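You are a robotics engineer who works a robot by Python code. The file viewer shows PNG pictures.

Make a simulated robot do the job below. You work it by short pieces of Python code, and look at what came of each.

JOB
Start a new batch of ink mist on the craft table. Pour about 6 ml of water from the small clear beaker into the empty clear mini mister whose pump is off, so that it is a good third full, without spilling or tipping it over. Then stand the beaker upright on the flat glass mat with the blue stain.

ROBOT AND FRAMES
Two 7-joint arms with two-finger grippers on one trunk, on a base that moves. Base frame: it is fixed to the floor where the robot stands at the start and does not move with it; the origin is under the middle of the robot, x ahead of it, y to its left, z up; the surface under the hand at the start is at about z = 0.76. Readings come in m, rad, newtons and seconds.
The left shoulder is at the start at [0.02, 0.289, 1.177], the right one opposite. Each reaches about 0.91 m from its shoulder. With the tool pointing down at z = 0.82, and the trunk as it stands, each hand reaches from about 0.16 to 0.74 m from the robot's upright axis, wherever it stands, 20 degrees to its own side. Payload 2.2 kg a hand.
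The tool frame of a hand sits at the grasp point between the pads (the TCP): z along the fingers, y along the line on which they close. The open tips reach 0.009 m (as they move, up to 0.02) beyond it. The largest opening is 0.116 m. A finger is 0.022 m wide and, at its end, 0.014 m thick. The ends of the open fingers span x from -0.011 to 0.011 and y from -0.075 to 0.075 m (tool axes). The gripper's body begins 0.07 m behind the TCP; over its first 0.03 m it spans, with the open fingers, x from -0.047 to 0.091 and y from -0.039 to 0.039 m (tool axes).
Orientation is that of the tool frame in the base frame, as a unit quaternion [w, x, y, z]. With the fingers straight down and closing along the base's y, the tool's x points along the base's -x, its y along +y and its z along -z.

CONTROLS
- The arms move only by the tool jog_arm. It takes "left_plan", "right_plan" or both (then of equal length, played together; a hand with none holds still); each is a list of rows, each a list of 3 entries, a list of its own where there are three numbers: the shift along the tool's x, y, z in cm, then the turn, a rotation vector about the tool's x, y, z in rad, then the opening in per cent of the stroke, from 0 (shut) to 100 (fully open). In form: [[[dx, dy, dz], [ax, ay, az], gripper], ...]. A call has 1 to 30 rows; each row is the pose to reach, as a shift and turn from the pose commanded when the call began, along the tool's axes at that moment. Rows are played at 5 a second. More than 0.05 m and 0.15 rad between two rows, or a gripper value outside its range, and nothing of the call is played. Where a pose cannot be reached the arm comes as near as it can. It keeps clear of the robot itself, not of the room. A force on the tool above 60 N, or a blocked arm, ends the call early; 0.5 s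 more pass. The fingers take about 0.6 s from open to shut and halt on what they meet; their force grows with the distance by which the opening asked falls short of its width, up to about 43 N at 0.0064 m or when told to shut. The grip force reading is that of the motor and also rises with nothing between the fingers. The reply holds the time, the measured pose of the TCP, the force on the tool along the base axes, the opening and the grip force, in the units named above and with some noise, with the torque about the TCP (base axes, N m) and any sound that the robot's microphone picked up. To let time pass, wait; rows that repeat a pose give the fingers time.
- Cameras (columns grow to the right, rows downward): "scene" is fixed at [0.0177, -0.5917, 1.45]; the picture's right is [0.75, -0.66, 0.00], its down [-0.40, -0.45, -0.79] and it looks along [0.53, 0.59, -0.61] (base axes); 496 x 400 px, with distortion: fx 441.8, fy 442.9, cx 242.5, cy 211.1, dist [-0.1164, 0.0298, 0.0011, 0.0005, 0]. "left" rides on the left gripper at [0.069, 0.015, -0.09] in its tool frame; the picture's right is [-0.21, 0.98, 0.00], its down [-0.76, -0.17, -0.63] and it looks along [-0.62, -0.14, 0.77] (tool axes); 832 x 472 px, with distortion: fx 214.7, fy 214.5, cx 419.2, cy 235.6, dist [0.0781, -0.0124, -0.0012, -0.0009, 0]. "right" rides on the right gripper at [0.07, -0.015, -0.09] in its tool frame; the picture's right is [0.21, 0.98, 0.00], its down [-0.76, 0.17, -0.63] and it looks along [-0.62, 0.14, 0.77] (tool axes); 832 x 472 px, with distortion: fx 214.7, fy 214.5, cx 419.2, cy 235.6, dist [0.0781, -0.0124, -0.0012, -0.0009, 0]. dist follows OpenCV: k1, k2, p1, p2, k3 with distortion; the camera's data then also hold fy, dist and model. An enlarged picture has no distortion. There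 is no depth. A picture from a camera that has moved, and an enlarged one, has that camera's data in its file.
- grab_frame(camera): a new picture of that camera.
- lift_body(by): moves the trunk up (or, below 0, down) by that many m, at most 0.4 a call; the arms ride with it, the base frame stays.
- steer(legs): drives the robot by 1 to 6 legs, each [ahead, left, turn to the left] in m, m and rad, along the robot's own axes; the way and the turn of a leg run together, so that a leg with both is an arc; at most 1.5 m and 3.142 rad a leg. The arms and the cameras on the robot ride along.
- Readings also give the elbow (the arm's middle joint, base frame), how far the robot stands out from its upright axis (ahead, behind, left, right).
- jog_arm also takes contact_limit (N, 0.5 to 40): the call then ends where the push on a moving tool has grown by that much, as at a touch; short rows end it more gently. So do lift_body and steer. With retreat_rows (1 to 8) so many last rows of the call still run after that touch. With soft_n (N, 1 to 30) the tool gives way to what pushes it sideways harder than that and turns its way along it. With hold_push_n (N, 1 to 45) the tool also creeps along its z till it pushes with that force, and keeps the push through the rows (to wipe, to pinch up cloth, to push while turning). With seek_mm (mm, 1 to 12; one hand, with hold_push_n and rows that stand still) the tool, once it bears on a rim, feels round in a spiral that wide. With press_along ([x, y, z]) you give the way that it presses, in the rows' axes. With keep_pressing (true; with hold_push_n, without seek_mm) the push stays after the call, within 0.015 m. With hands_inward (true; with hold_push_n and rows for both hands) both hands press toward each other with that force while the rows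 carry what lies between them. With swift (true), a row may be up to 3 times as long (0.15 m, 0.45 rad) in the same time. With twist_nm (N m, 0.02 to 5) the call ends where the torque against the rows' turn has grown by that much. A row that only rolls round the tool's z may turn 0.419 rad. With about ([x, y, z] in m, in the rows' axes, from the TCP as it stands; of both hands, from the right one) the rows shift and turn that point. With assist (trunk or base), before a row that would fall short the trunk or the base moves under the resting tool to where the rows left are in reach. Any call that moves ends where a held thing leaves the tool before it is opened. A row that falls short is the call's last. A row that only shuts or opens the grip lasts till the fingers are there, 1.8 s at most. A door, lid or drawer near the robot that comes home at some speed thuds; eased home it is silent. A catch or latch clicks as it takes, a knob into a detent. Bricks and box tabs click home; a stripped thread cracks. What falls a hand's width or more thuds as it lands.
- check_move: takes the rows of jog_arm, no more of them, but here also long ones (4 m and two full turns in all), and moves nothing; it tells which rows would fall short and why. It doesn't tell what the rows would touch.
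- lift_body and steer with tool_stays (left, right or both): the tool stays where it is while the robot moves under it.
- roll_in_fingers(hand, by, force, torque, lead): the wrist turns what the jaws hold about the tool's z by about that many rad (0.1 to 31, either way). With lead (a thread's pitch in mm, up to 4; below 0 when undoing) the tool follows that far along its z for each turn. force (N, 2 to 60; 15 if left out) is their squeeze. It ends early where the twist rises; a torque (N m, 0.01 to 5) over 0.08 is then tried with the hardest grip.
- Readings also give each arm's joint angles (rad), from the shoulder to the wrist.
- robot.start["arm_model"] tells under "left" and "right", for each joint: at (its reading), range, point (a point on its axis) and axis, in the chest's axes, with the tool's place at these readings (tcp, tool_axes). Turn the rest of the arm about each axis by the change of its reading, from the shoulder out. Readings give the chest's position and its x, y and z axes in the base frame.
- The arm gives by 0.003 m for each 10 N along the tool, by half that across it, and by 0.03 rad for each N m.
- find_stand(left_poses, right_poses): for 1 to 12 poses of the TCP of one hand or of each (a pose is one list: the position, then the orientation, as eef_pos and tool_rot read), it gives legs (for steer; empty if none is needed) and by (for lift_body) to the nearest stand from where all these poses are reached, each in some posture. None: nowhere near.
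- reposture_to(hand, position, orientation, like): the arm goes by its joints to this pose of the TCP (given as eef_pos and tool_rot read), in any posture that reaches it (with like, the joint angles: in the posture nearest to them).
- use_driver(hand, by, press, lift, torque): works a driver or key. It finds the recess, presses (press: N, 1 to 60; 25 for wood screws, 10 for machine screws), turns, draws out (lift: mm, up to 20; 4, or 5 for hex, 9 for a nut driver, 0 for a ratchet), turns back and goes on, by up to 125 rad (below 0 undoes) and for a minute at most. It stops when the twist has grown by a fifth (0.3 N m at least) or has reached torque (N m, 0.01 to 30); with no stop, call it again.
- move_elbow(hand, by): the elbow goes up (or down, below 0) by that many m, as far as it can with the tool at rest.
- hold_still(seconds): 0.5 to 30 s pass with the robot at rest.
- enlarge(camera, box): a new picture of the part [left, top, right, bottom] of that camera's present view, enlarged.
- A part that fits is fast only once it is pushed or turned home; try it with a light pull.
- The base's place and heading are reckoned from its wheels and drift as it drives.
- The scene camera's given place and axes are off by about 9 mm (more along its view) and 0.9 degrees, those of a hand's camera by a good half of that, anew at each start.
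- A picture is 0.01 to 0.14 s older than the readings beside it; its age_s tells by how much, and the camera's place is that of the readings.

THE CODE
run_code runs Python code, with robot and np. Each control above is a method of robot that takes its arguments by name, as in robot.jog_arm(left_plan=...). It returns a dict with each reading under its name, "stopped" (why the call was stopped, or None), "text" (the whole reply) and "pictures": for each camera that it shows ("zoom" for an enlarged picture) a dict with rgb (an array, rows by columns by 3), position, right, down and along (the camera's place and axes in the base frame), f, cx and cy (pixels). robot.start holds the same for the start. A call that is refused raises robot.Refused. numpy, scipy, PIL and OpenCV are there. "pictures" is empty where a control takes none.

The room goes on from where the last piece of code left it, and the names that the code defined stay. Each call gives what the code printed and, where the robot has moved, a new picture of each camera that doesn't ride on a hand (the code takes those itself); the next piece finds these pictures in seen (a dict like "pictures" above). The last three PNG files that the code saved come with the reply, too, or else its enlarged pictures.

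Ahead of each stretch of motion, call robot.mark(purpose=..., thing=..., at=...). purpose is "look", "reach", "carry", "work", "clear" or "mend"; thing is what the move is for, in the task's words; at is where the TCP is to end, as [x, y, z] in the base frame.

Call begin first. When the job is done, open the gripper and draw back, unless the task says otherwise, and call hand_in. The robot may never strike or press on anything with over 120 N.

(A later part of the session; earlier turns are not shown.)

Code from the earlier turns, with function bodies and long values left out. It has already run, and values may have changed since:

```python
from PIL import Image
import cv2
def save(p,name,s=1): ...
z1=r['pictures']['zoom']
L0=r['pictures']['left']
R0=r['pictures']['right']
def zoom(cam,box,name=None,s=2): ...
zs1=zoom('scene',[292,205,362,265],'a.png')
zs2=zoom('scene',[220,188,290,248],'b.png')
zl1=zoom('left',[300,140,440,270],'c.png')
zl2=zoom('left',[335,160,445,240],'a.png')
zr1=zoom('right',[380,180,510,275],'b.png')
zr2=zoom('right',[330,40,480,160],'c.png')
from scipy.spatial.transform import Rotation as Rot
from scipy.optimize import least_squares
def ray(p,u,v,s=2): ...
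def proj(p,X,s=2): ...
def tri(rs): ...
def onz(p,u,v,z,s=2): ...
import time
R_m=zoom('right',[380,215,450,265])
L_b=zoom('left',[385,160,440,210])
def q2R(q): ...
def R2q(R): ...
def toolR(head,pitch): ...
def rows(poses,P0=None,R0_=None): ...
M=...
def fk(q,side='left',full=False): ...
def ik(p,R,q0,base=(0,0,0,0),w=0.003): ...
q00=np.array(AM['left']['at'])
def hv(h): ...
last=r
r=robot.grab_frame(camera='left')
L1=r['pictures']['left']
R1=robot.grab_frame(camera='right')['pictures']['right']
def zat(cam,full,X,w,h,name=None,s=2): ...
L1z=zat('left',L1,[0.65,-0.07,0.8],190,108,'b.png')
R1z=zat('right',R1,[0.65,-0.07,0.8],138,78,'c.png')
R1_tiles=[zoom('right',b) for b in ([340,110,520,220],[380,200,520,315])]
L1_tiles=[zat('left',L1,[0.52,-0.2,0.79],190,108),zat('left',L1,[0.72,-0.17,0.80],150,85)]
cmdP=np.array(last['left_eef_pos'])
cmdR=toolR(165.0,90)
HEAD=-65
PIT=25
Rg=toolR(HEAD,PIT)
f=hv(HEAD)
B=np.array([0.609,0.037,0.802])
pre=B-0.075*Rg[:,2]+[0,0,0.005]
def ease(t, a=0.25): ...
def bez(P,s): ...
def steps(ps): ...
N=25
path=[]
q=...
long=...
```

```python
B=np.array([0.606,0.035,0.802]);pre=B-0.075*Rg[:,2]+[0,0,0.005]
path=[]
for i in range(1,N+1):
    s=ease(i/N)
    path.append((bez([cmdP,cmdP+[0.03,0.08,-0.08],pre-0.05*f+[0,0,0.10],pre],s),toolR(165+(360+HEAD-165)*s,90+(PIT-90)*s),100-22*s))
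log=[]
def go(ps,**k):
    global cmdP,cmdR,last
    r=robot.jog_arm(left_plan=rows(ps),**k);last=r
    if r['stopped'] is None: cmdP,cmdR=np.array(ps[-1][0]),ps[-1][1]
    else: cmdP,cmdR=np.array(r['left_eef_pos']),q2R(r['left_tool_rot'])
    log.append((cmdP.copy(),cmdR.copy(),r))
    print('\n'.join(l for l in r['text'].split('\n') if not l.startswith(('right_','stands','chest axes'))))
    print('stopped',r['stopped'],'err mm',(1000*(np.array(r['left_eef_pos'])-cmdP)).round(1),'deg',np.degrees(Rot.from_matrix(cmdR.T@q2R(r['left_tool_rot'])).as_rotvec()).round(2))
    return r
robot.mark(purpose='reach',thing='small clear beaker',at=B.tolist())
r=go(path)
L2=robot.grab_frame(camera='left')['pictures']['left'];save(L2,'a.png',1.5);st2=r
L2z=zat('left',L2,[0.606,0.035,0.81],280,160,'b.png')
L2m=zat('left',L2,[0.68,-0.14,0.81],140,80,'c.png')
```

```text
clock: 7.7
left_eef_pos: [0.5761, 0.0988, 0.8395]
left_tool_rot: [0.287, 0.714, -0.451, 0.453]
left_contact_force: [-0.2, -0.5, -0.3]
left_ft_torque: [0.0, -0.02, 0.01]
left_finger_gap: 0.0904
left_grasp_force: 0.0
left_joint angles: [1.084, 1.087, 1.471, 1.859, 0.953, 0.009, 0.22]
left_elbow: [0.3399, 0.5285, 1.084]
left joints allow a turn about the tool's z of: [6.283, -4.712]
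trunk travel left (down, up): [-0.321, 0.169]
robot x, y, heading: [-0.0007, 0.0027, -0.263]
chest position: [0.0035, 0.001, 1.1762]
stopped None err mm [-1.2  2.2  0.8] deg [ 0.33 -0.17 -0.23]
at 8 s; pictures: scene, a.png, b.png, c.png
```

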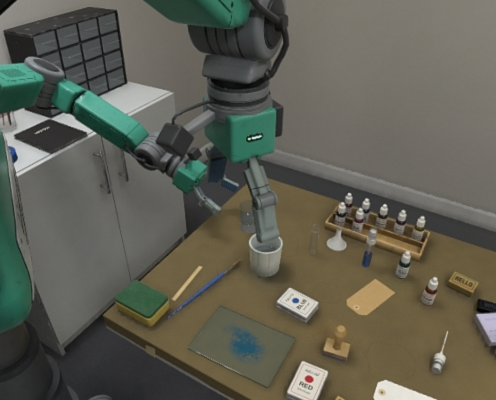

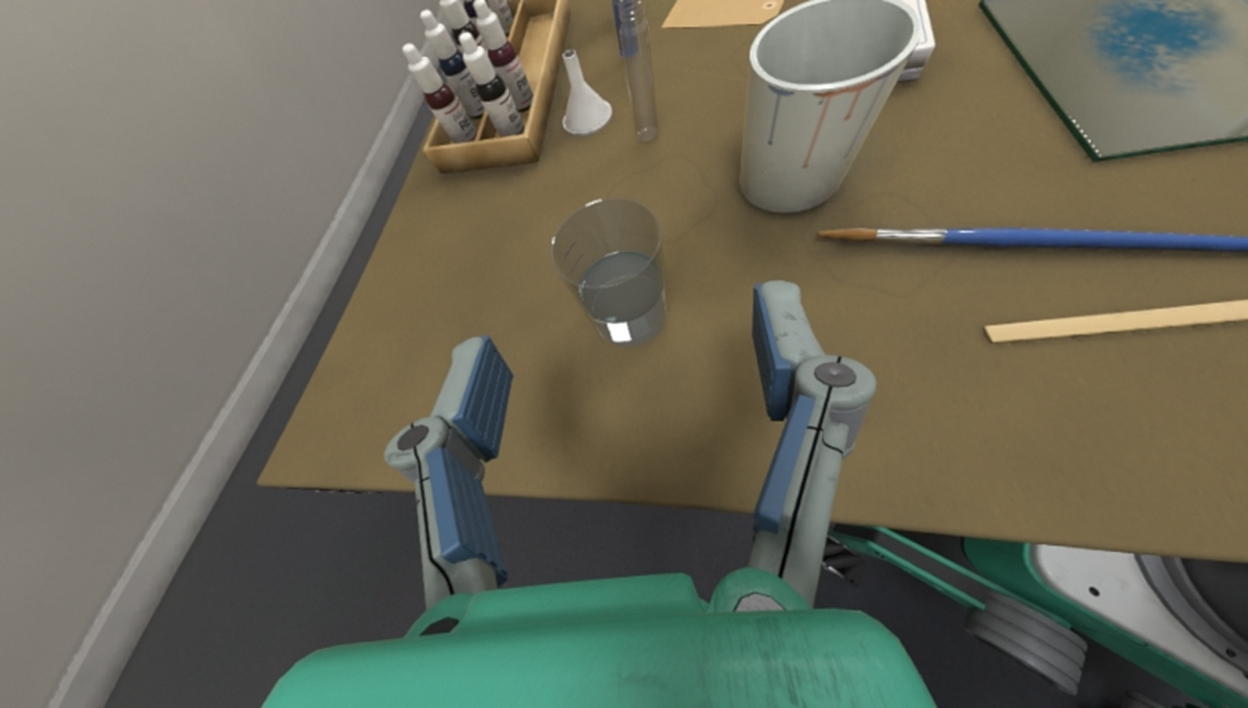

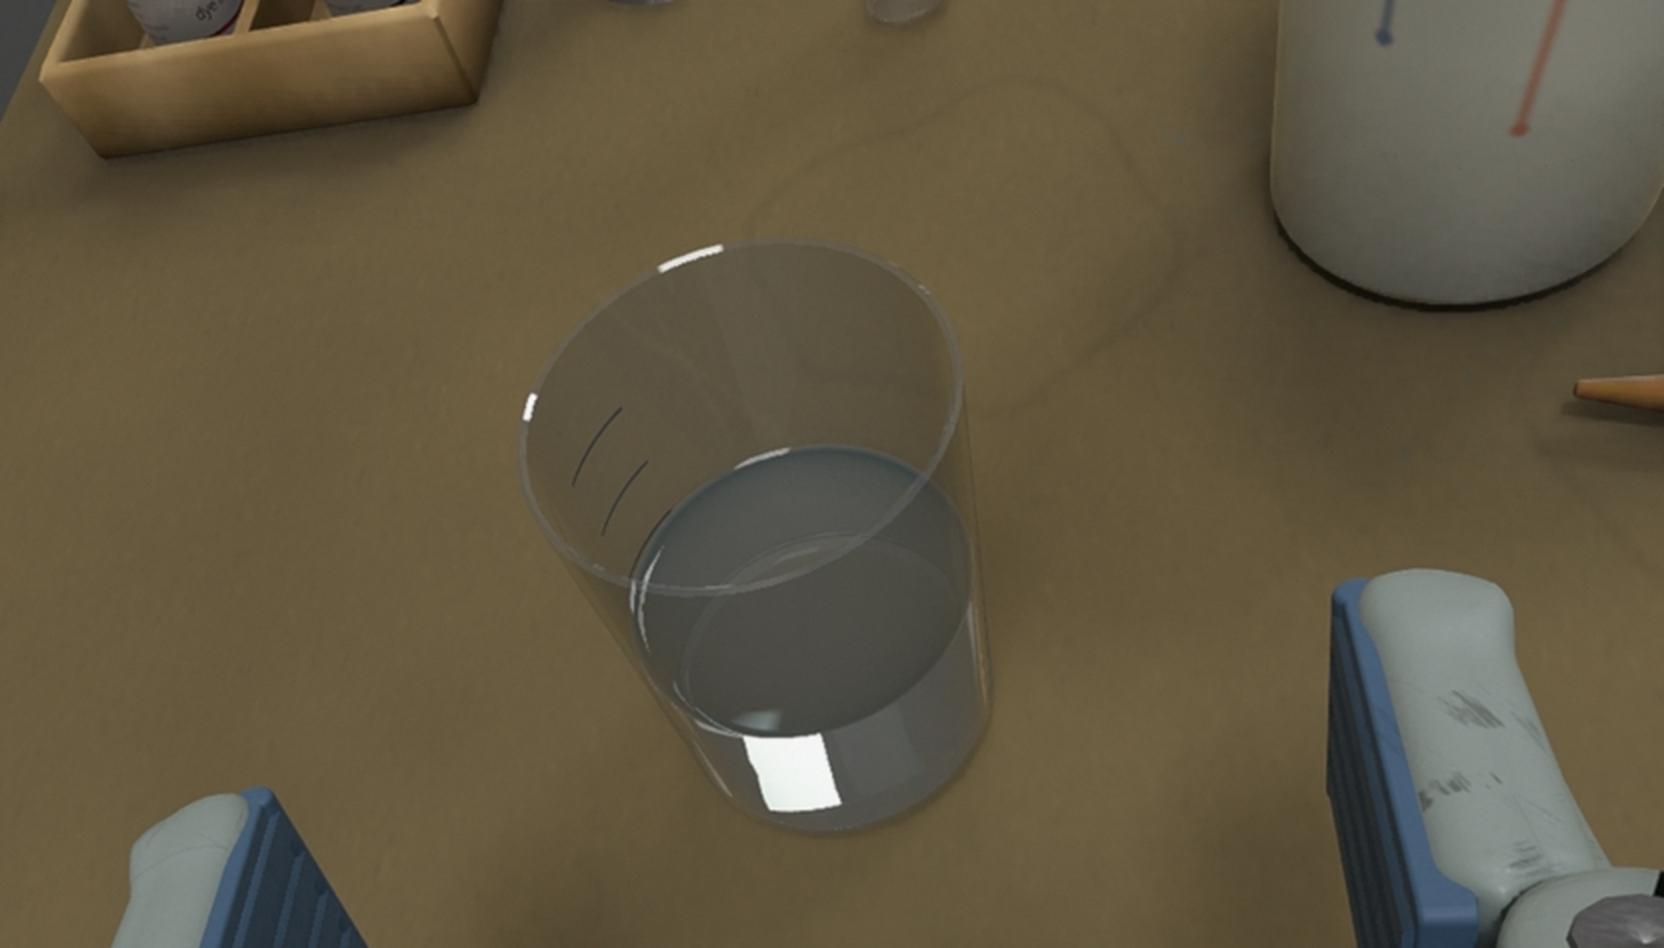

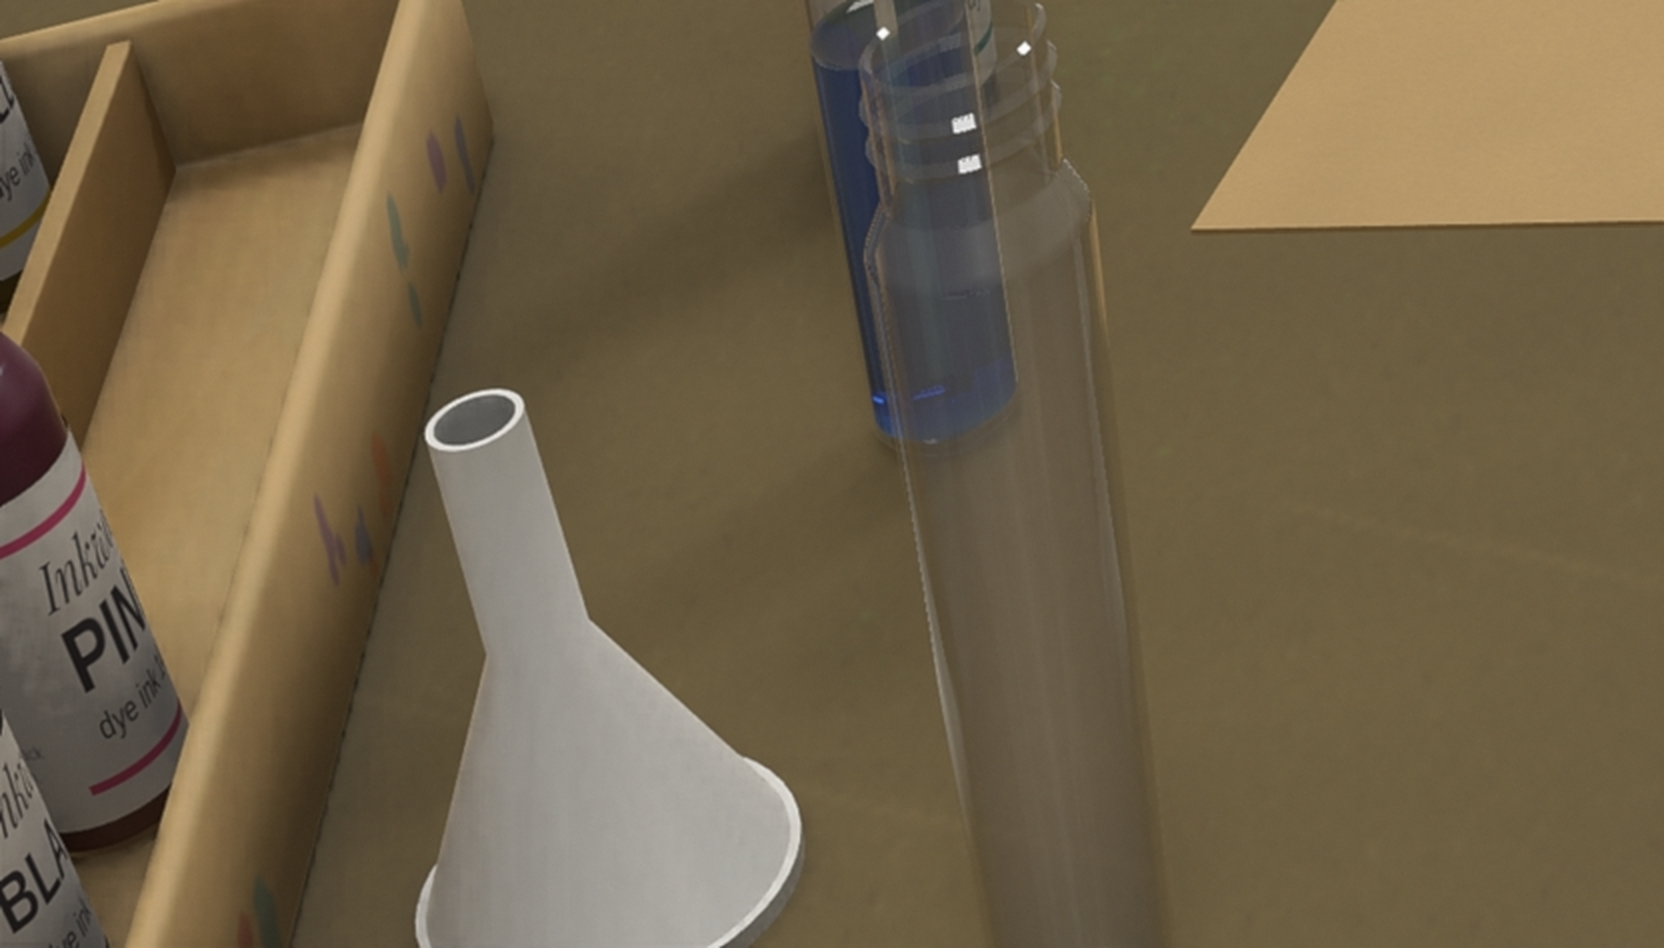

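```python
from scipy.ndimage import map_coordinates,gaussian_filter,gaussian_filter1d
def circ(c,r,n=(0,0,1),N=120):
    n=np.array(n,float);n/=np.linalg.norm(n);a=np.cross(n,[1,0,0.]) if abs(n[0])<0.9 else np.cross(n,[0,1,0.]);a/=np.linalg.norm(a);b=np.cross(n,a)
    t=np.linspace(0,2*np.pi,N,endpoint=False);return np.array(c)+r*(np.outer(np.cos(t),a)+np.outer(np.sin(t),b))
def ell(pts,N=120):
    (cx,cy),(a,b),an=cv2.fitEllipse(np.array(pts,np.float32));t=np.linspace(0,2*np.pi,N,endpoint=False);an=np.radians(an)
    x=a/2*np.cos(t);y=b/2*np.sin(t);return np.stack([cx+x*np.cos(an)-y*np.sin(an),cy+x*np.sin(an)+y*np.cos(an)],1)
def dcurve(P,C):
    i=np.argmin(((P[:,None]-C[None])**2).sum(2),1);T=C[(i+1)%len(C)]-C[i-1];T/=np.linalg.norm(T,axis=1)[:,None]
    Nn=np.stack([T[:,1],-T[:,0]],1);sg=np.sign(((C[i]-C.mean(0))*Nn).sum(1));return ((P-C[i])*Nn).sum(1)*sg
def trace(pic,C,mode,w=10,sig=2.0,ch=2,it=3):
    im=np.asarray(pic['rgb']).astype(float)[:,:,ch]
    for k in range(it):
        T=np.roll(C,-1,0)-np.roll(C,1,0);T/=np.linalg.norm(T,axis=1)[:,None];Nn=np.stack([T[:,1],-T[:,0]],1)
        Nn*=np.sign(((C-C.mean(0))*Nn).sum(1))[:,None]
        d=np.arange(-w-12,w+12.01,0.25);pr=0
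        for tt in (-4,-2,0,2,4):
            Q=C[:,None]+d[None,:,None]*Nn[:,None]+tt*T[:,None]*min(1,np.ptp(C[:,0])/200)
            pr=pr+map_coordinates(im,[(Q[...,1]+.5)/2-.5,(Q[...,0]+.5)/2-.5],order=1,mode='nearest')
        g=gaussian_filter1d(pr,sig*4,axis=1)
        sc={'ridge':lambda:-np.gradient(np.gradient(g,axis=1),axis=1),'out':lambda:-np.gradient(g,axis=1),'in':lambda:np.gradient(g,axis=1),'abs':lambda:abs(np.gradient(g,axis=1))}[mode]()
        sc[:,abs(d)>w]=-1e9;P=C+d[np.argmax(sc,1)][:,None]*Nn
        ins=(P[:,0]>4)&(P[:,1]>4)&(P[:,0]<2*im.shape[1]-4)&(P[:,1]<2*im.shape[0]-4)
        ok=ins.copy()
        for j in range(6):
            E=ell(P[ok],720);e=abs(dcurve(P,E));ok=ins&(e<max(0.8,2.0*np.median(e[ins])))
        C=ell(P[ok]);w=max(3,w/2)
    return P[ok]
def show(pic,name,curves=(),pts=(),crop=None,k=1,gain=1):
    im=cv2.resize(np.clip(np.asarray(pic['rgb']).astype(float)*gain,0,255).astype(np.uint8),None,fx=2*k,fy=2*k,interpolation=cv2.INTER_CUBIC)
    cols=[(255,0,0),(0,255,0),(0,255,255),(255,255,0),(255,0,255),(255,128,0)]
    for i,C in enumerate(curves):
        for u,v in C: cv2.circle(im,(int(round((u+.5)*k-.5)),int(round((v+.5)*k-.5))),1,cols[i%6],-1)
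    for u,v in pts: cv2.drawMarker(im,(int(round((u+.5)*k-.5)),int(round((v+.5)*k-.5))),(255,0,0),cv2.MARKER_CROSS,12,1)
    if crop: im=im[int(crop[1]*k):int(crop[3]*k),int(crop[0]*k):int(crop[2]*k)]
    if name: Image.fromarray(im).save(name)
    return im
def cen(pic,c,r,uv):
    C=proj(pic,circ(c,r));return C-(C.min(0)+C.max(0))/2+np.array(uv)
bt=[0.609,0.037,0.83];cobs=[]
for v,pic,C in [('L0',L_b,cen(L_b,bt,0.0265,(810,588))),('S',zs2,cen(zs2,bt,0.026,(431,237))),('R0',zr1,cen(zr1,bt,0.0265,(1216,646))),('L1',L1z,cen(L1z,bt,0.0265,(1210,189))),('L2',L2z,ell([(690,258),(530,408),(523,470),(600,572),(700,593),(850,547),(958,390),(922,290),(800,243)]))]:
    cobs.append(('brim',v,pic,trace(pic,C,'ridge',7,2.0)))
bw=[0.609,0.037,0.796]
for v,pic,C in [('L0',L_b,cen(L_b,bw,0.025,(817,446))),('S',zs2,cen(zs2,bw,0.0245,(429,392))),('R0',zr1,cen(zr1,bw,0.0245,(1186,561))),('L2',L2z,ell([(830,446),(720,474),(633,600),(680,712),(780,737),(900,697),(971,580),(930,480)]))]:
    cobs.append(('bwat',v,pic,trace(pic,C,'abs',5,1.5)))
cp=[0.535,-0.09,0.838]
for v,pic,uv in [('L0',zl1,(609,231)),('R0',zr1,(825,338)),('L1',L1z,(550,168)),('R1',R1z,(902,185)),('S',z1,(249,437))]:
    cobs.append(('cup',v,pic,trace(pic,cen(pic,cp,0.034,uv),'ridge',12,5.0)))
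ft=[0.719,-0.15,0.811]
for v,pic,uv in [('S',zs1,(653,323)),('L0',zl2,(387,920)),('R0',R_m,(626,819)),('L1',L1z,(677,787)),('R1',R1z,(477,727)),('L2',L2m,(475,420))]:
    cobs.append(('ftip',v,pic,trace(pic,cen(pic,ft,0.0041,uv),'in',5,1.5)))
ims=[]
for nm,v,pic,P in cobs:
    l,t=np.maximum(P.min(0)-25,0);rr,b=P.max(0)+25
    ims.append(cv2.resize(show(pic,None,[P],crop=(l,t,rr,b),k=1 if rr-l>200 else 3,gain=1.3),(330,300),interpolation=cv2.INTER_AREA));print(nm,v,len(P))
Image.fromarray(np.vstack([np.hstack(ims[i*5:i*5+5]) for i in range(4)])).save('a.png')
L2a=zoom('left',[240,170,600,370],'b.png')
L2b=zoom('left',[400,0,760,200],'c.png')
L2c=zoom('left',[380,0,480,100])
```

```text
brim L0 81
brim S 106
brim R0 110
brim L1 117
brim L2 85
bwat L0 92
bwat S 80
bwat R0 81
bwat L2 86
cup L0 115
cup R0 113
cup L1 104
cup R1 98
cup S 118
ftip S 120
ftip L0 120
ftip R0 120
ftip L1 120
ftip R1 120
ftip L2 120
at 8 s; pictures: a.png, b.png, c.png
```

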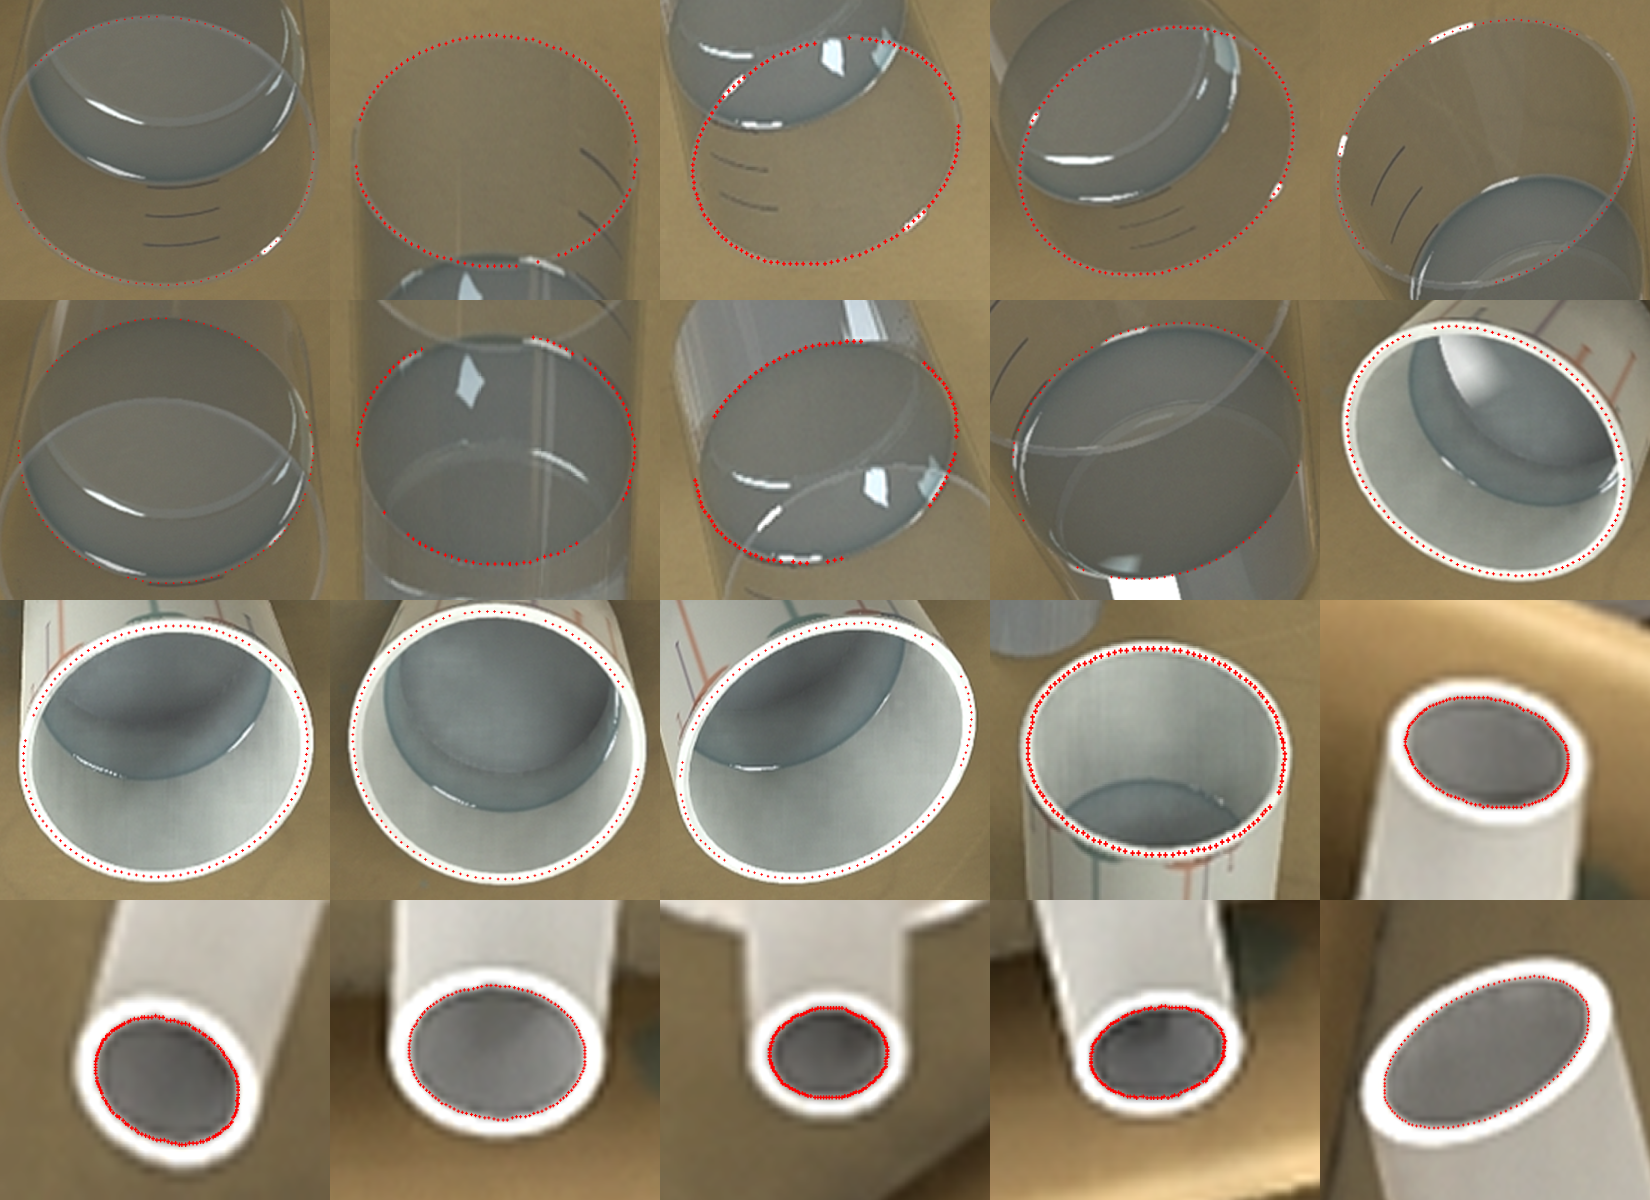

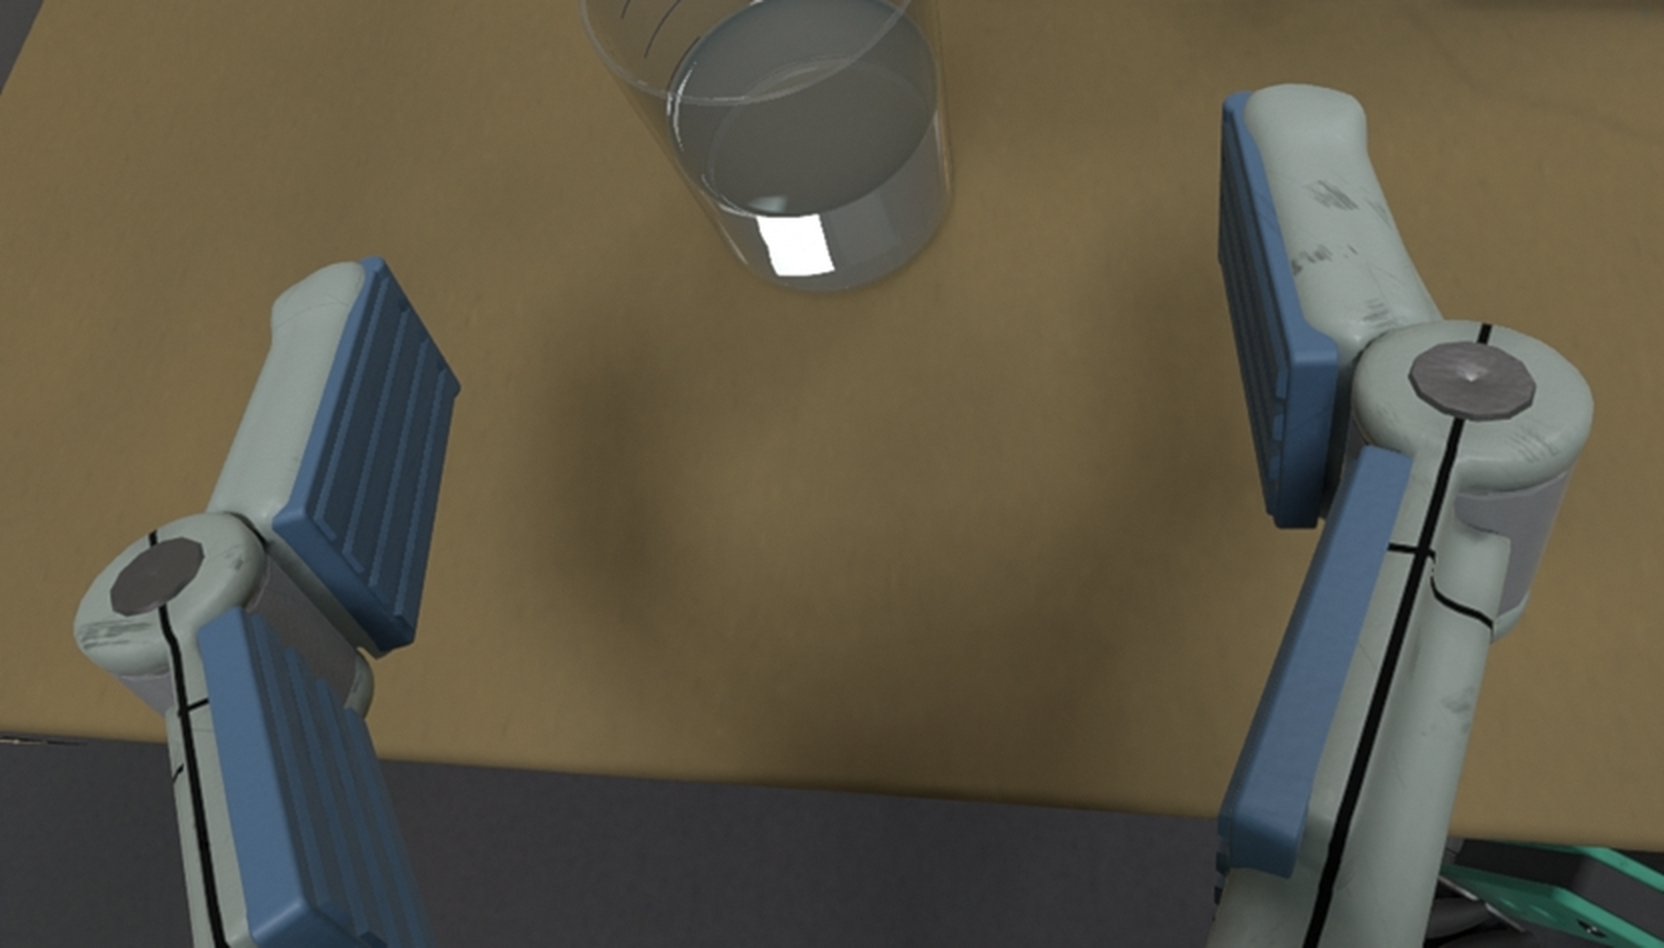

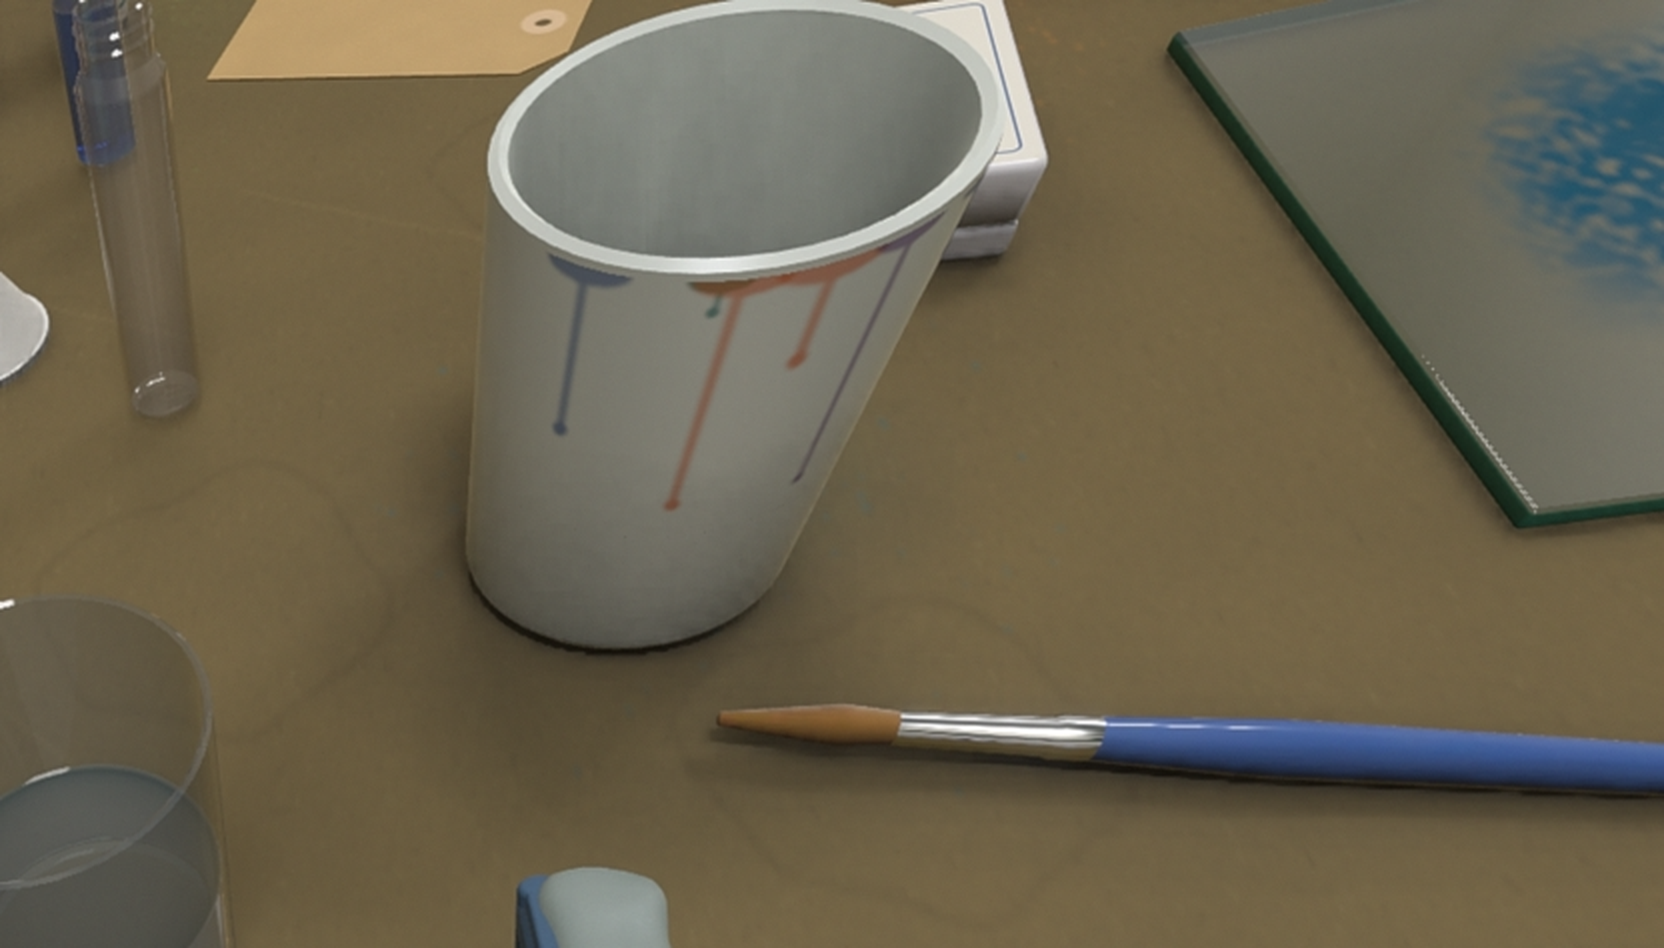

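```python
pobs=[]
def addp(n,*a):
    for o in a: pobs.append((n,o[0],o[1],np.array(o[2:4],float),o[4] if len(o)>4 else 2))
RT=R1_tiles[1];LT=L1_tiles[0]
addp('hole',('L0',zl1,173,426),('L1',L1z,23.5,577),('L2',L2b,543,22),('R1',RT,262,124,1))
addp('tagA',('L0',zl1,377,635),('L1',L1z,270,786),('L2',L2m,1191,229),('R1',RT,298,227.5,1),('S',z1,427,317,1))
addp('tagB',('L0',zl1,246,652),('L1',L1z,128,837),('R1',RT,225.5,226.5,1),('S',z1,481.5,356.5,1))
addp('brush',('L0',zl1,797,28),('R0',zr1,1024,149),('L1',LT,684,43,1),('L2',L2b,719,719),('S',z1,58,263,1))
addp('tray',('S',zs1,470,228),('L0',zl2,690,888),('R0',zr1,607,808),('L1',L1z,885,726),('R1',R1z,677,714),('L2',L2z,433,14))
addp('mat1',('R0',zr2,1219,728),('L2',L2b,1533,515),('L0',L0,449,116,1.5),('R1',R1,742,229,1.5))
addp('mat2',('R0',zr2,547,803),('L2',L2b,1178,34),('L1',LT,194,135,1),('R1',R1,634,268,1.5))
addp('tBL',('R0',R0,756,421,1.5),('L0',L0,729,340,1.5),('L2',L2,258,484,1.5),('R1',R1,859,411,1.5))
addp('mbot',('S',zs1,303,616),('L0',zl2,397,553),('R0',R_m,848,323),('L1',L1z,636,508),('R1',R1z,554,410),('L2',L2b,165,393))
addp('mtop',('S',zs1,345,281),('L0',zl2,307,760),('R0',R_m,843,676),('R1',R1z,620,639),('L2',L2m,952,42))
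addp('dot',('L0',zl1,215,134),('L1',L1z,48,195),('R1',RT,398,14,1),('S',z1,206,374.5,1))
def camR(p):
    U,_,V=np.linalg.svd(np.stack([p['right'],p['down'],p['along']],1));return U@V
Rt2=q2R(st2['left_tool_rot']);pt2=np.array(st2['left_eef_pos'])
mR=Rt2.T@camR(L2);mP=Rt2.T@(L2['position']-pt2);print(mR,mP)
Rt0=q2R(robot.start['left_tool_rot']);print(Rt0.T@camR(L0),Rt0.T@(L0['position']-np.array(robot.start['left_eef_pos'])))
def withpose(pic,p,R):
    d=dict(pic);d['position']=p;d['right'],d['down'],d['along']=R.T;return d
par={'mL':np.zeros(6),'mR':np.zeros(6),'mS':np.zeros(6),'base':np.zeros(3),
 'brim':np.array([0.606,0.035,0.83,0.026]),'bwat':np.array([0.796,0.025]),'cup':np.array([0.533,-0.092,0.838,0.034]),'ftip':np.array([0.716,-0.153,0.811,0.004]),
 'fing':np.array([0.010,0.046,0.014,-0.018, 0.013,0.055,-0.022])}
for v in('L0','R0','L1','R1','L2'):par['v'+v]=np.zeros(6)
for n in set(o[0] for o in pobs): par[n]=tri([ray(o[2],*o[3],o[4]) for o in pobs if o[0]==n and o[1]!='S'])[0]
def cor(pic,v,P=None):
    P=par if P is None else P
    R=camR(pic);p=np.array(pic['position']);m=P['m'+v[0]]
    p=p+R@m[:3];R=R@Rot.from_rotvec(m[3:]).as_matrix()
    if 'v'+v in P: e=P['v'+v];p=p+e[:3];R=Rot.from_rotvec(e[3:]).as_matrix()@R
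    if v in('L0','R0'):
        Rz=Rot.from_euler('z',P['base'][2]).as_matrix();p=Rz@p+[P['base'][0],P['base'][1],0];R=Rz@R
    return withpose(pic,p,R)
def intool(pic,P=None):
    m=(par if P is None else P)['mL'];return withpose(pic,mP+mR@m[:3],mR@Rot.from_rotvec(m[3:]).as_matrix())
def cres(pic,Pp,c,r,n=(0,0,1)):
    return dcurve(Pp,proj(pic,circ(c,r,n,240)))
extra=[]
def resid(P,verb=False):
    o=[P['mL']/np.r_[[.003]*3,[.006]*3],P['mR']/np.r_[[.003]*3,[.006]*3],P['mS']/np.r_[[.008]*3,[.012]*3],P['base']/[.003,.003,.005]]
    for k in P:
        if k[0]=='v': o.append(P[k]/np.r_[[.0007]*3,[.002]*3])
    for n,v,pic,uv,s in pobs:
        e=(proj(cor(pic,v,P),P[n],s)[0]-uv)/s;dist=np.linalg.norm(P[n]-pic['position'])
        o.append(e/np.hypot(0.6,0.0002*pic['f']/dist))
        if verb and np.abs(o[-1]).max()>1.5:print(n,v,e.round(1))
    for n,v,pic,Pp in cobs:
        c,r=(np.r_[P['brim'][:2],P['bwat'][0]],P['bwat'][1]) if n=='bwat' else (P[n][:3],P[n][3])
        e=cres(cor(pic,v,P),Pp[::6],c,r)/2;o.append(e/1.0)
        if verb:print(n,v,np.sqrt((e**2).mean()).round(2),end='; ')
    a,y,zf,zn,kx,ky,kz=P['fing']
    X=[[a,-y,zn],[a,y,zn],[a,-y,zf],[a,y,zf],[-a,-y,zf],[-a,y,zf],[-a,-y,zn],[-a,y,zn],[kx,-ky,kz],[kx,ky,kz]]
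    e=(proj(intool(L2a,P),X)-np.array([(296,513),(1298,355),(378,262),(1230,102),(459,386),(1219,262),(412,640),(1270,512),(157,576),(1472,378)]))/2
    o+= [e.ravel()/3.0,[(y-0.046)/0.0008]]
    if verb:print('fing',e.round(1).tolist())
    for fn in extra:o.append(fn(P,verb))
    return np.concatenate([np.ravel(x) for x in o])
def solve():
    global par,sd
    keys=list(par);ix=np.cumsum([0]+[len(par[k]) for k in keys]);un=lambda x:{k:x[ix[i]:ix[i+1]] for i,k in enumerate(keys)}
    s=least_squares(lambda x:resid(un(x)),np.concatenate([par[k] for k in keys]),loss='soft_l1',f_scale=2,max_nfev=25,x_scale=0.001)
    par=un(s.x);sd=un(np.sqrt(np.diag(np.linalg.pinv(s.jac.T@s.jac))));resid(par,True);print('cost',s.cost)
    for k in keys:print(k,par[k].round(4),(sd[k]*1000).round(1))
t=time.time();solve();print(time.time()-t)
```

```text
[[-0.2151 -0.7567 -0.6174]
 [ 0.9766 -0.1682 -0.1342]
 [-0.0023 -0.6318  0.7751]] [ 0.0705  0.0145 -0.0908]
[[-0.2139 -0.7571 -0.6173]
 [ 0.9768 -0.1656 -0.1355]
 [ 0.0003 -0.632   0.775 ]] [ 0.0686  0.0161 -0.0905]
tagA R1 [-1.2 -0.4]
tagA S [-1.  -0.4]
tagB S [ 0.5 -1.2]
brush S [ 0.5 -1.5]
tray L0 [-0.7  1.5]
mtop L0 [-0.2  1.4]
brim L0 0.45; brim S 0.23; brim R0 0.21; brim L1 0.26; brim L2 0.44; bwat L0 0.45; bwat S 0.51; bwat R0 0.5; bwat L2 0.23; cup L0 0.19; cup R0 0.21; cup L1 0.4; cup R1 0.52; cup S 0.35; ftip S 0.27; ftip L0 0.26; ftip R0 0.18; ftip L1 0.37; ftip R1 0.28; ftip L2 0.26; fing [[-5.4, -2.6], [6.6, -3.8], [15.6, 1.6], [-22.0, 8.9], [11.5, 1.0], [-16.8, 3.8], [-9.8, -3.0], [11.9, -0.5], [-0.1, -0.4], [0.0, 0.3]]
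cost 98.76517803928627
mL [ 0.0038 -0.0045  0.0002 -0.0072  0.0029 -0.0006] [0.5 0.8 1.7 1.6 1.6 2.3]
mR [ 0.0024 -0.0003 -0.0007  0.0038  0.005  -0.0006] [1.7 1.3 1.8 2.2 2.5 2.5]
mS [-0.0073 -0.0006 -0.0039  0.0184  0.0112  0.0069] [2.9 2.8 3.  2.5 2.7 1.9]
base [-0.0009 -0.0005 -0.0023] [0.9 1.2 1.8]
brim [0.6079 0.0403 0.8303 0.0263] [1.  1.  1.7 0.1]
bwat [0.7957 0.0249] [1.7 0.1]
cup [ 0.5346 -0.0874  0.8377  0.0344] [1.  1.  1.7 0.1]
ftip [ 0.7184 -0.1473  0.809   0.0042] [1.4 1.2 1.8 0. ]
fing [ 0.0104  0.0457  0.0122 -0.0252  0.0112  0.0548 -0.0318] [0.4 0.6 1.4 1.2 1.9 1.8 2. ]
vL0 [ 0.     -0.0001  0.0002 -0.0011  0.0005 -0.0003] [0.6 0.6 0.6 1.5 1.5 1.7]
vR0 [-0.0001  0.0001 -0.0001  0.0003 -0.0007  0.0002] [0.6 0.6 0.6 1.6 1.6 1.7]
vL1 [-0.      0.0001 -0.0002  0.0008  0.0004  0.0013] [0.6 0.6 0.6 1.5 1.5 1.5]
vR1 [0.     0.     0.0002 0.0003 0.0012 0.0001] [0.6 0.6 0.6 1.6 1.6 1.6]
vL2 [ 0.0001 -0.0001 -0.0001  0.0009  0.0002 -0.0002] [0.7 0.6 0.7 1.8 1.8 1.6]
tagA [ 0.6893 -0.2786  0.764 ] [1.5 1.5 1.9]
brush [ 0.5106 -0.0366  0.7692] [1.  1.  1.8]
mtop [ 0.6524 -0.1274  0.8421] [1.2 1.1 1.7]
hole [ 0.5909 -0.2988  0.7642] [1.3 1.5 1.9]
mbot [ 0.6523 -0.1272  0.7655] [1.2 1.1 1.8]
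dot [ 0.4989 -0.2116  0.7824] [1.1 1.3 1.8]
mat1 [ 0.3867 -0.1077  0.766 ] [1.  1.2 1.8]
tBL [0.7929 0.2094 0.7639] [3.4 1.8 3. ]
tagB [ 0.6855 -0.332   0.7643] [1.6 1.6 2. ]
tray [ 0.7435 -0.0888  0.784 ] [1.4 1.1 1.8]
mat2 [ 0.4392 -0.267   0.7671] [1.1 1.4 1.9]
20.33693218231201
at 8 s; pictures: none, as the robot has not moved
```

```python
import inspect
mP=np.array([0.0693,0.015,-0.0903])
mR=Rot.from_matrix([mR,Rt0.T@camR(L0),q2R(log[0][2]['left_tool_rot']).T@camR(L2),np.array([[-0.214,-0.757,-0.617],[0.977,-0.166,-0.135],[0,-0.632,0.775]])]).mean().as_matrix()
par['fing']=np.r_[par['fing'],0.048]
def resid(P,verb=False):
    o=[P['mL']/np.r_[[.003]*3,[.006]*3],P['mR']/np.r_[[.003]*3,[.006]*3],P['mS']/np.r_[[.008]*3,[.012]*3],P['base']/[.003,.003,.005]]
    for k in P:
        if k[0]=='v': o.append(P[k]/np.r_[[.0007]*3,[.002]*3])
    cache={}
    def cc(pic,v):
        if id(pic) not in cache: cache[id(pic)]=cor(pic,v,P)
        return cache[id(pic)]
    for n,v,pic,uv,s in pobs:
        e=(proj(cc(pic,v),P[n],s)[0]-uv)/s;dist=np.linalg.norm(P[n]-pic['position'])
        o.append(e/np.hypot(0.6,0.0002*pic['f']/dist))
        if verb and np.abs(o[-1]).max()>1.5:print(n,v,e.round(1))
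    for n,v,pic,Pp in cobs:
        c,r=(np.r_[P['brim'][:2],P['bwat'][0]],P['bwat'][1]) if n=='bwat' else (P[n][:3],P[n][3])
        e=cres(cc(pic,v),Pp[::6],c,r)/2;o.append(e/1.0)
        if verb:print(n,v,np.sqrt((e**2).mean()).round(2),end='; ')
    a,y,zf,zn,kx,ky,kz,yn=P['fing']
    X=[[a,-yn,zn],[a,yn,zn],[a,-y,zf],[a,y,zf],[-a,-y,zf],[-a,y,zf],[-a,-yn,zn],[-a,yn,zn],[kx,-ky,kz],[kx,ky,kz]]
    e=(proj(intool(L2a,P),X)-np.array([(296,513),(1298,355),(378,262),(1230,102),(459,386),(1219,262),(412,640),(1270,512),(157,576),(1472,378)]))/2
    o+= [e.ravel()/3.0,[((y+yn)/2-0.0465)/0.0015]]
    if verb:print('fing',e.round(1).tolist())
    for fn in extra:o.append(fn(P,verb))
    return np.concatenate([np.ravel(x) for x in o])
solve()
c2=cor(L2,'L2');T=camR(c2)@camR(intool(L2)).T;tp=c2['position']-T@intool(L2)['position']
print('tool est',tp,cmdP,'rim in tool',T.T@(par['brim'][:3]-tp))
bx=par['brim'][:2]
_=show(L2z,'a.png',[proj(cor(L2z,'L2'),circ([*bx,z],r)) for z,r in[(par['brim'][2],par['brim'][3]),par['bwat'],(par['hole'][2]+0.001,0.0245)]],crop=(450,200,1100,880),k=2,gain=1.3)
```

```text
tagA R1 [-1.1 -0.4]
tagA S [-1.1 -0.5]
tagB S [ 0.5 -1.1]
brush S [ 0.5 -1.5]
tray L0 [-0.7  1.5]
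mtop L0 [-0.1  1.4]
brim L0 0.46; brim S 0.24; brim R0 0.2; brim L1 0.26; brim L2 0.43; bwat L0 0.45; bwat S 0.51; bwat R0 0.49; bwat L2 0.24; cup L0 0.19; cup R0 0.21; cup L1 0.4; cup R1 0.52; cup S 0.35; ftip S 0.27; ftip L0 0.26; ftip R0 0.18; ftip L1 0.37; ftip R1 0.28; ftip L2 0.26; fing [[1.4, -2.5], [-2.4, -0.8], [0.2, 0.3], [-2.1, 0.7], [-1.8, 0.8], [1.0, -1.8], [-2.1, -0.8], [3.8, 4.5], [-0.1, -0.6], [0.1, 0.5]]
cost 54.132456764294695
mL [ 0.003  -0.0044  0.0013 -0.007   0.003   0.0001] [0.3 0.8 1.9 1.6 1.6 2.2]
mR [ 0.0017 -0.0007  0.      0.0037  0.0046  0.    ] [1.7 1.3 1.9 2.2 2.4 2.4]
mS [-0.0071  0.0001 -0.0042  0.0183  0.012   0.0073] [2.9 2.8 3.  2.5 2.6 1.9]
base [-0.0009 -0.0002 -0.0023] [0.9 1.2 1.8]
brim [0.6088 0.0399 0.8291 0.0263] [1.1 1.  1.8 0.1]
bwat [0.7944 0.0249] [1.9 0.1]
cup [ 0.5353 -0.0879  0.8365  0.0345] [1.  1.  1.8 0.1]
ftip [ 0.7193 -0.1481  0.8078  0.0042] [1.4 1.2 1.9 0. ]
fing [ 0.0105  0.0489  0.0124 -0.026   0.0112  0.0532 -0.0321  0.0429] [0.3 0.8 1.4 1.3 1.4 1.4 1.7 0.7]
vL0 [ 0.0001 -0.      0.0003 -0.0011  0.0002 -0.0003] [0.6 0.6 0.6 1.5 1.5 1.7]
vR0 [-0.0001  0.     -0.0002  0.0001 -0.0008  0.0002] [0.6 0.6 0.6 1.6 1.6 1.7]
vL1 [ 0.0001  0.0004 -0.0001  0.0012  0.      0.0013] [0.6 0.6 0.6 1.5 1.5 1.5]
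vR1 [0.0001 0.0001 0.0001 0.0005 0.0012 0.0001] [0.6 0.6 0.6 1.6 1.6 1.6]
vL2 [-0.0001 -0.0005 -0.0002  0.0012  0.0004 -0.0001] [0.7 0.7 0.7 1.8 1.8 1.6]
tagA [ 0.6901 -0.2795  0.7627] [1.5 1.5 2. ]
brush [ 0.5113 -0.037   0.768 ] [1.  1.  1.9]
mtop [ 0.6533 -0.128   0.8409] [1.2 1.1 1.8]
hole [ 0.5916 -0.2996  0.7629] [1.4 1.5 2. ]
mbot [ 0.6532 -0.1279  0.7642] [1.3 1.1 2. ]
dot [ 0.4995 -0.2123  0.7811] [1.1 1.3 1.9]
mat1 [ 0.3873 -0.1082  0.7647] [1.  1.2 1.9]
tBL [0.7944 0.2092 0.7625] [3.4 1.8 3.1]
tagB [ 0.6863 -0.3329  0.7628] [1.6 1.6 2.1]
tray [ 0.7446 -0.0895  0.7827] [1.4 1.1 2. ]
mat2 [ 0.4397 -0.2676  0.7658] [1.2 1.5 2. ]
tool est [0.5763 0.0986 0.8406] [0.5773 0.0966 0.8387] rim in tool [ 0.0182 -0.0042  0.0655]
at 8 s; pictures: a.png
```

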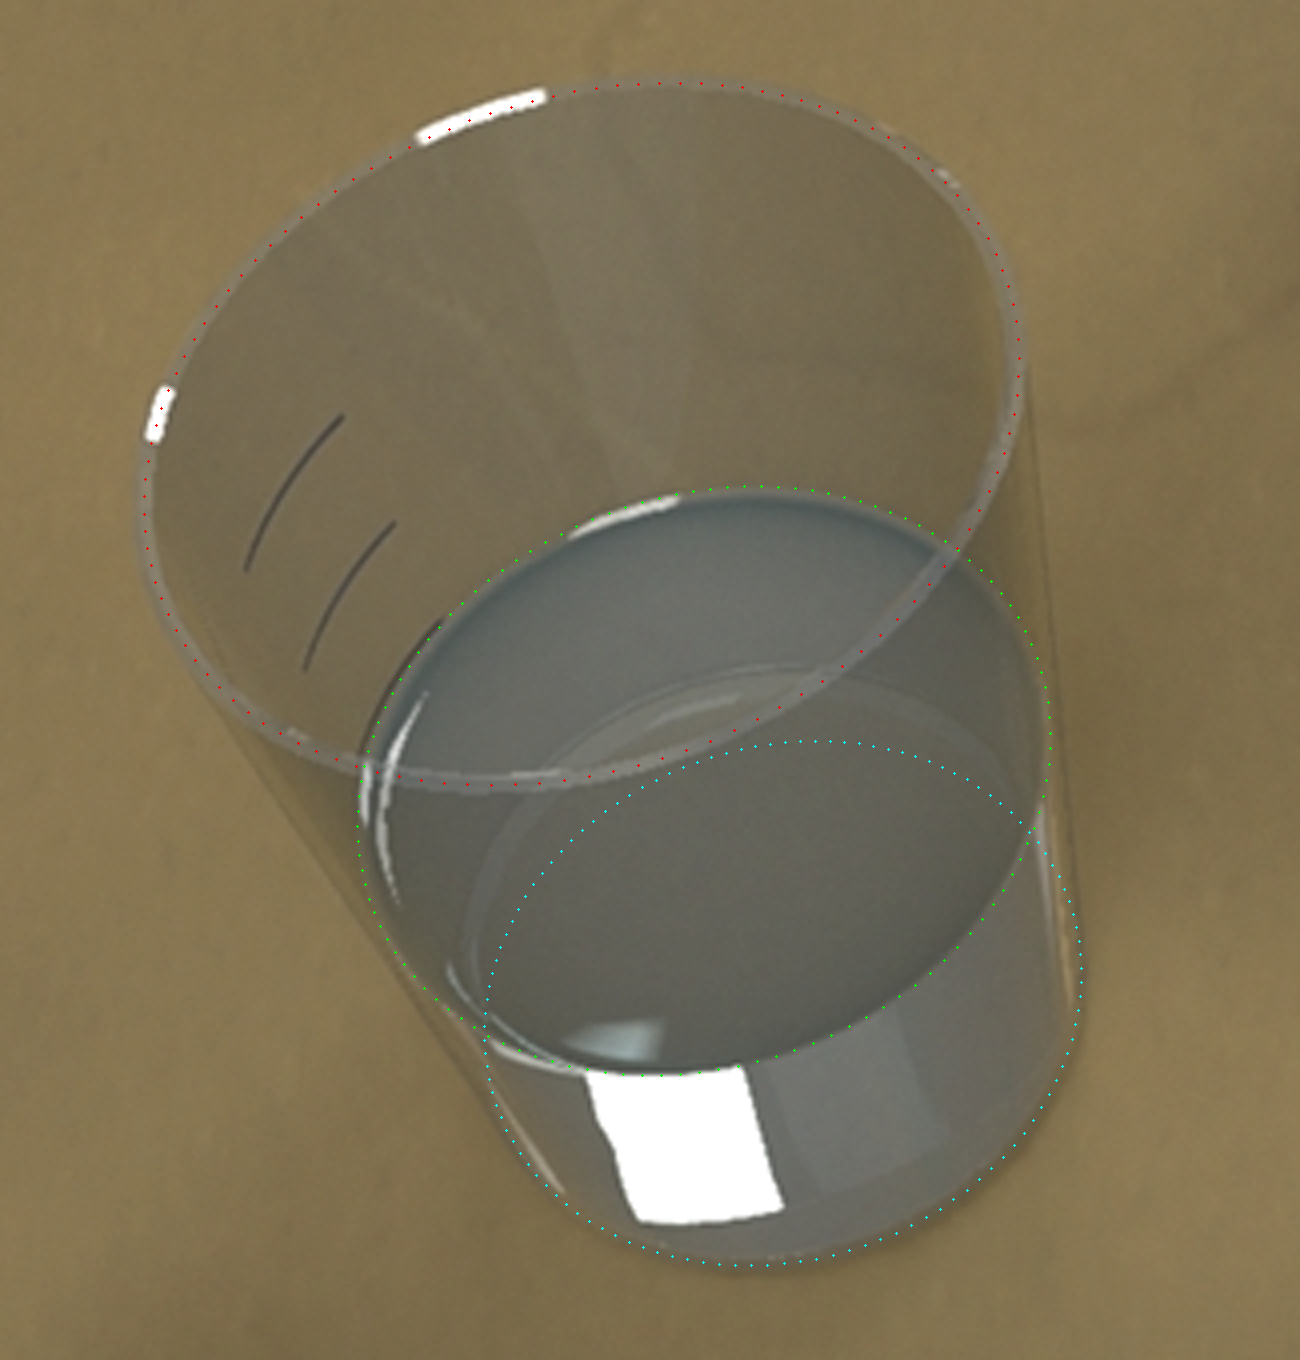

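```python
G=np.array([0.6106,0.0361,0.7978])
robot.mark(purpose='reach',thing='small clear beaker',at=G.tolist())
p0=cmdP.copy();path=[]
for i in range(1,9):
    s=ease(i/8,0.4);path.append((p0+(G-p0)*s,Rg,78 if i<5 else 78-4.5*(i-4)))
for g in (54,49,45,42,42): path.append((G,Rg,g))
r=go(path);st3=r
L3=robot.grab_frame(camera='left')['pictures']['left'];save(L3,'a.png',1.5)
L3z=zat('left',L3,[0.609,0.04,0.815],420,240,'b.png')
```

```text
clock: 11.6
left_eef_pos: [0.6086, 0.0378, 0.7978]
left_tool_rot: [0.29, 0.71, -0.453, 0.453]
left_contact_force: [0.8, 0.2, 2.1]
left_mean force: [-0.07, 0.08, 0.4]
left_ft_torque: [0.04, -0.02, 0.03]
left_finger_gap: 0.048
left_grasp_force: 1.6
left_joint angles: [1.044, 0.869, 1.487, 1.634, 0.944, -0.017, 0.222]
left_elbow: [0.3743, 0.467, 1.042]
left joints allow a turn about the tool's z of: [6.283, -4.712]
trunk travel left (down, up): [-0.321, 0.169]
robot x, y, heading: [-0.0007, 0.0027, -0.263]
chest position: [0.0035, 0.0005, 1.1763]
stopped None err mm [-2.   1.7  0. ] deg [-0.15  0.13 -0.02]
at 12 s; pictures: scene, a.png, b.png
```

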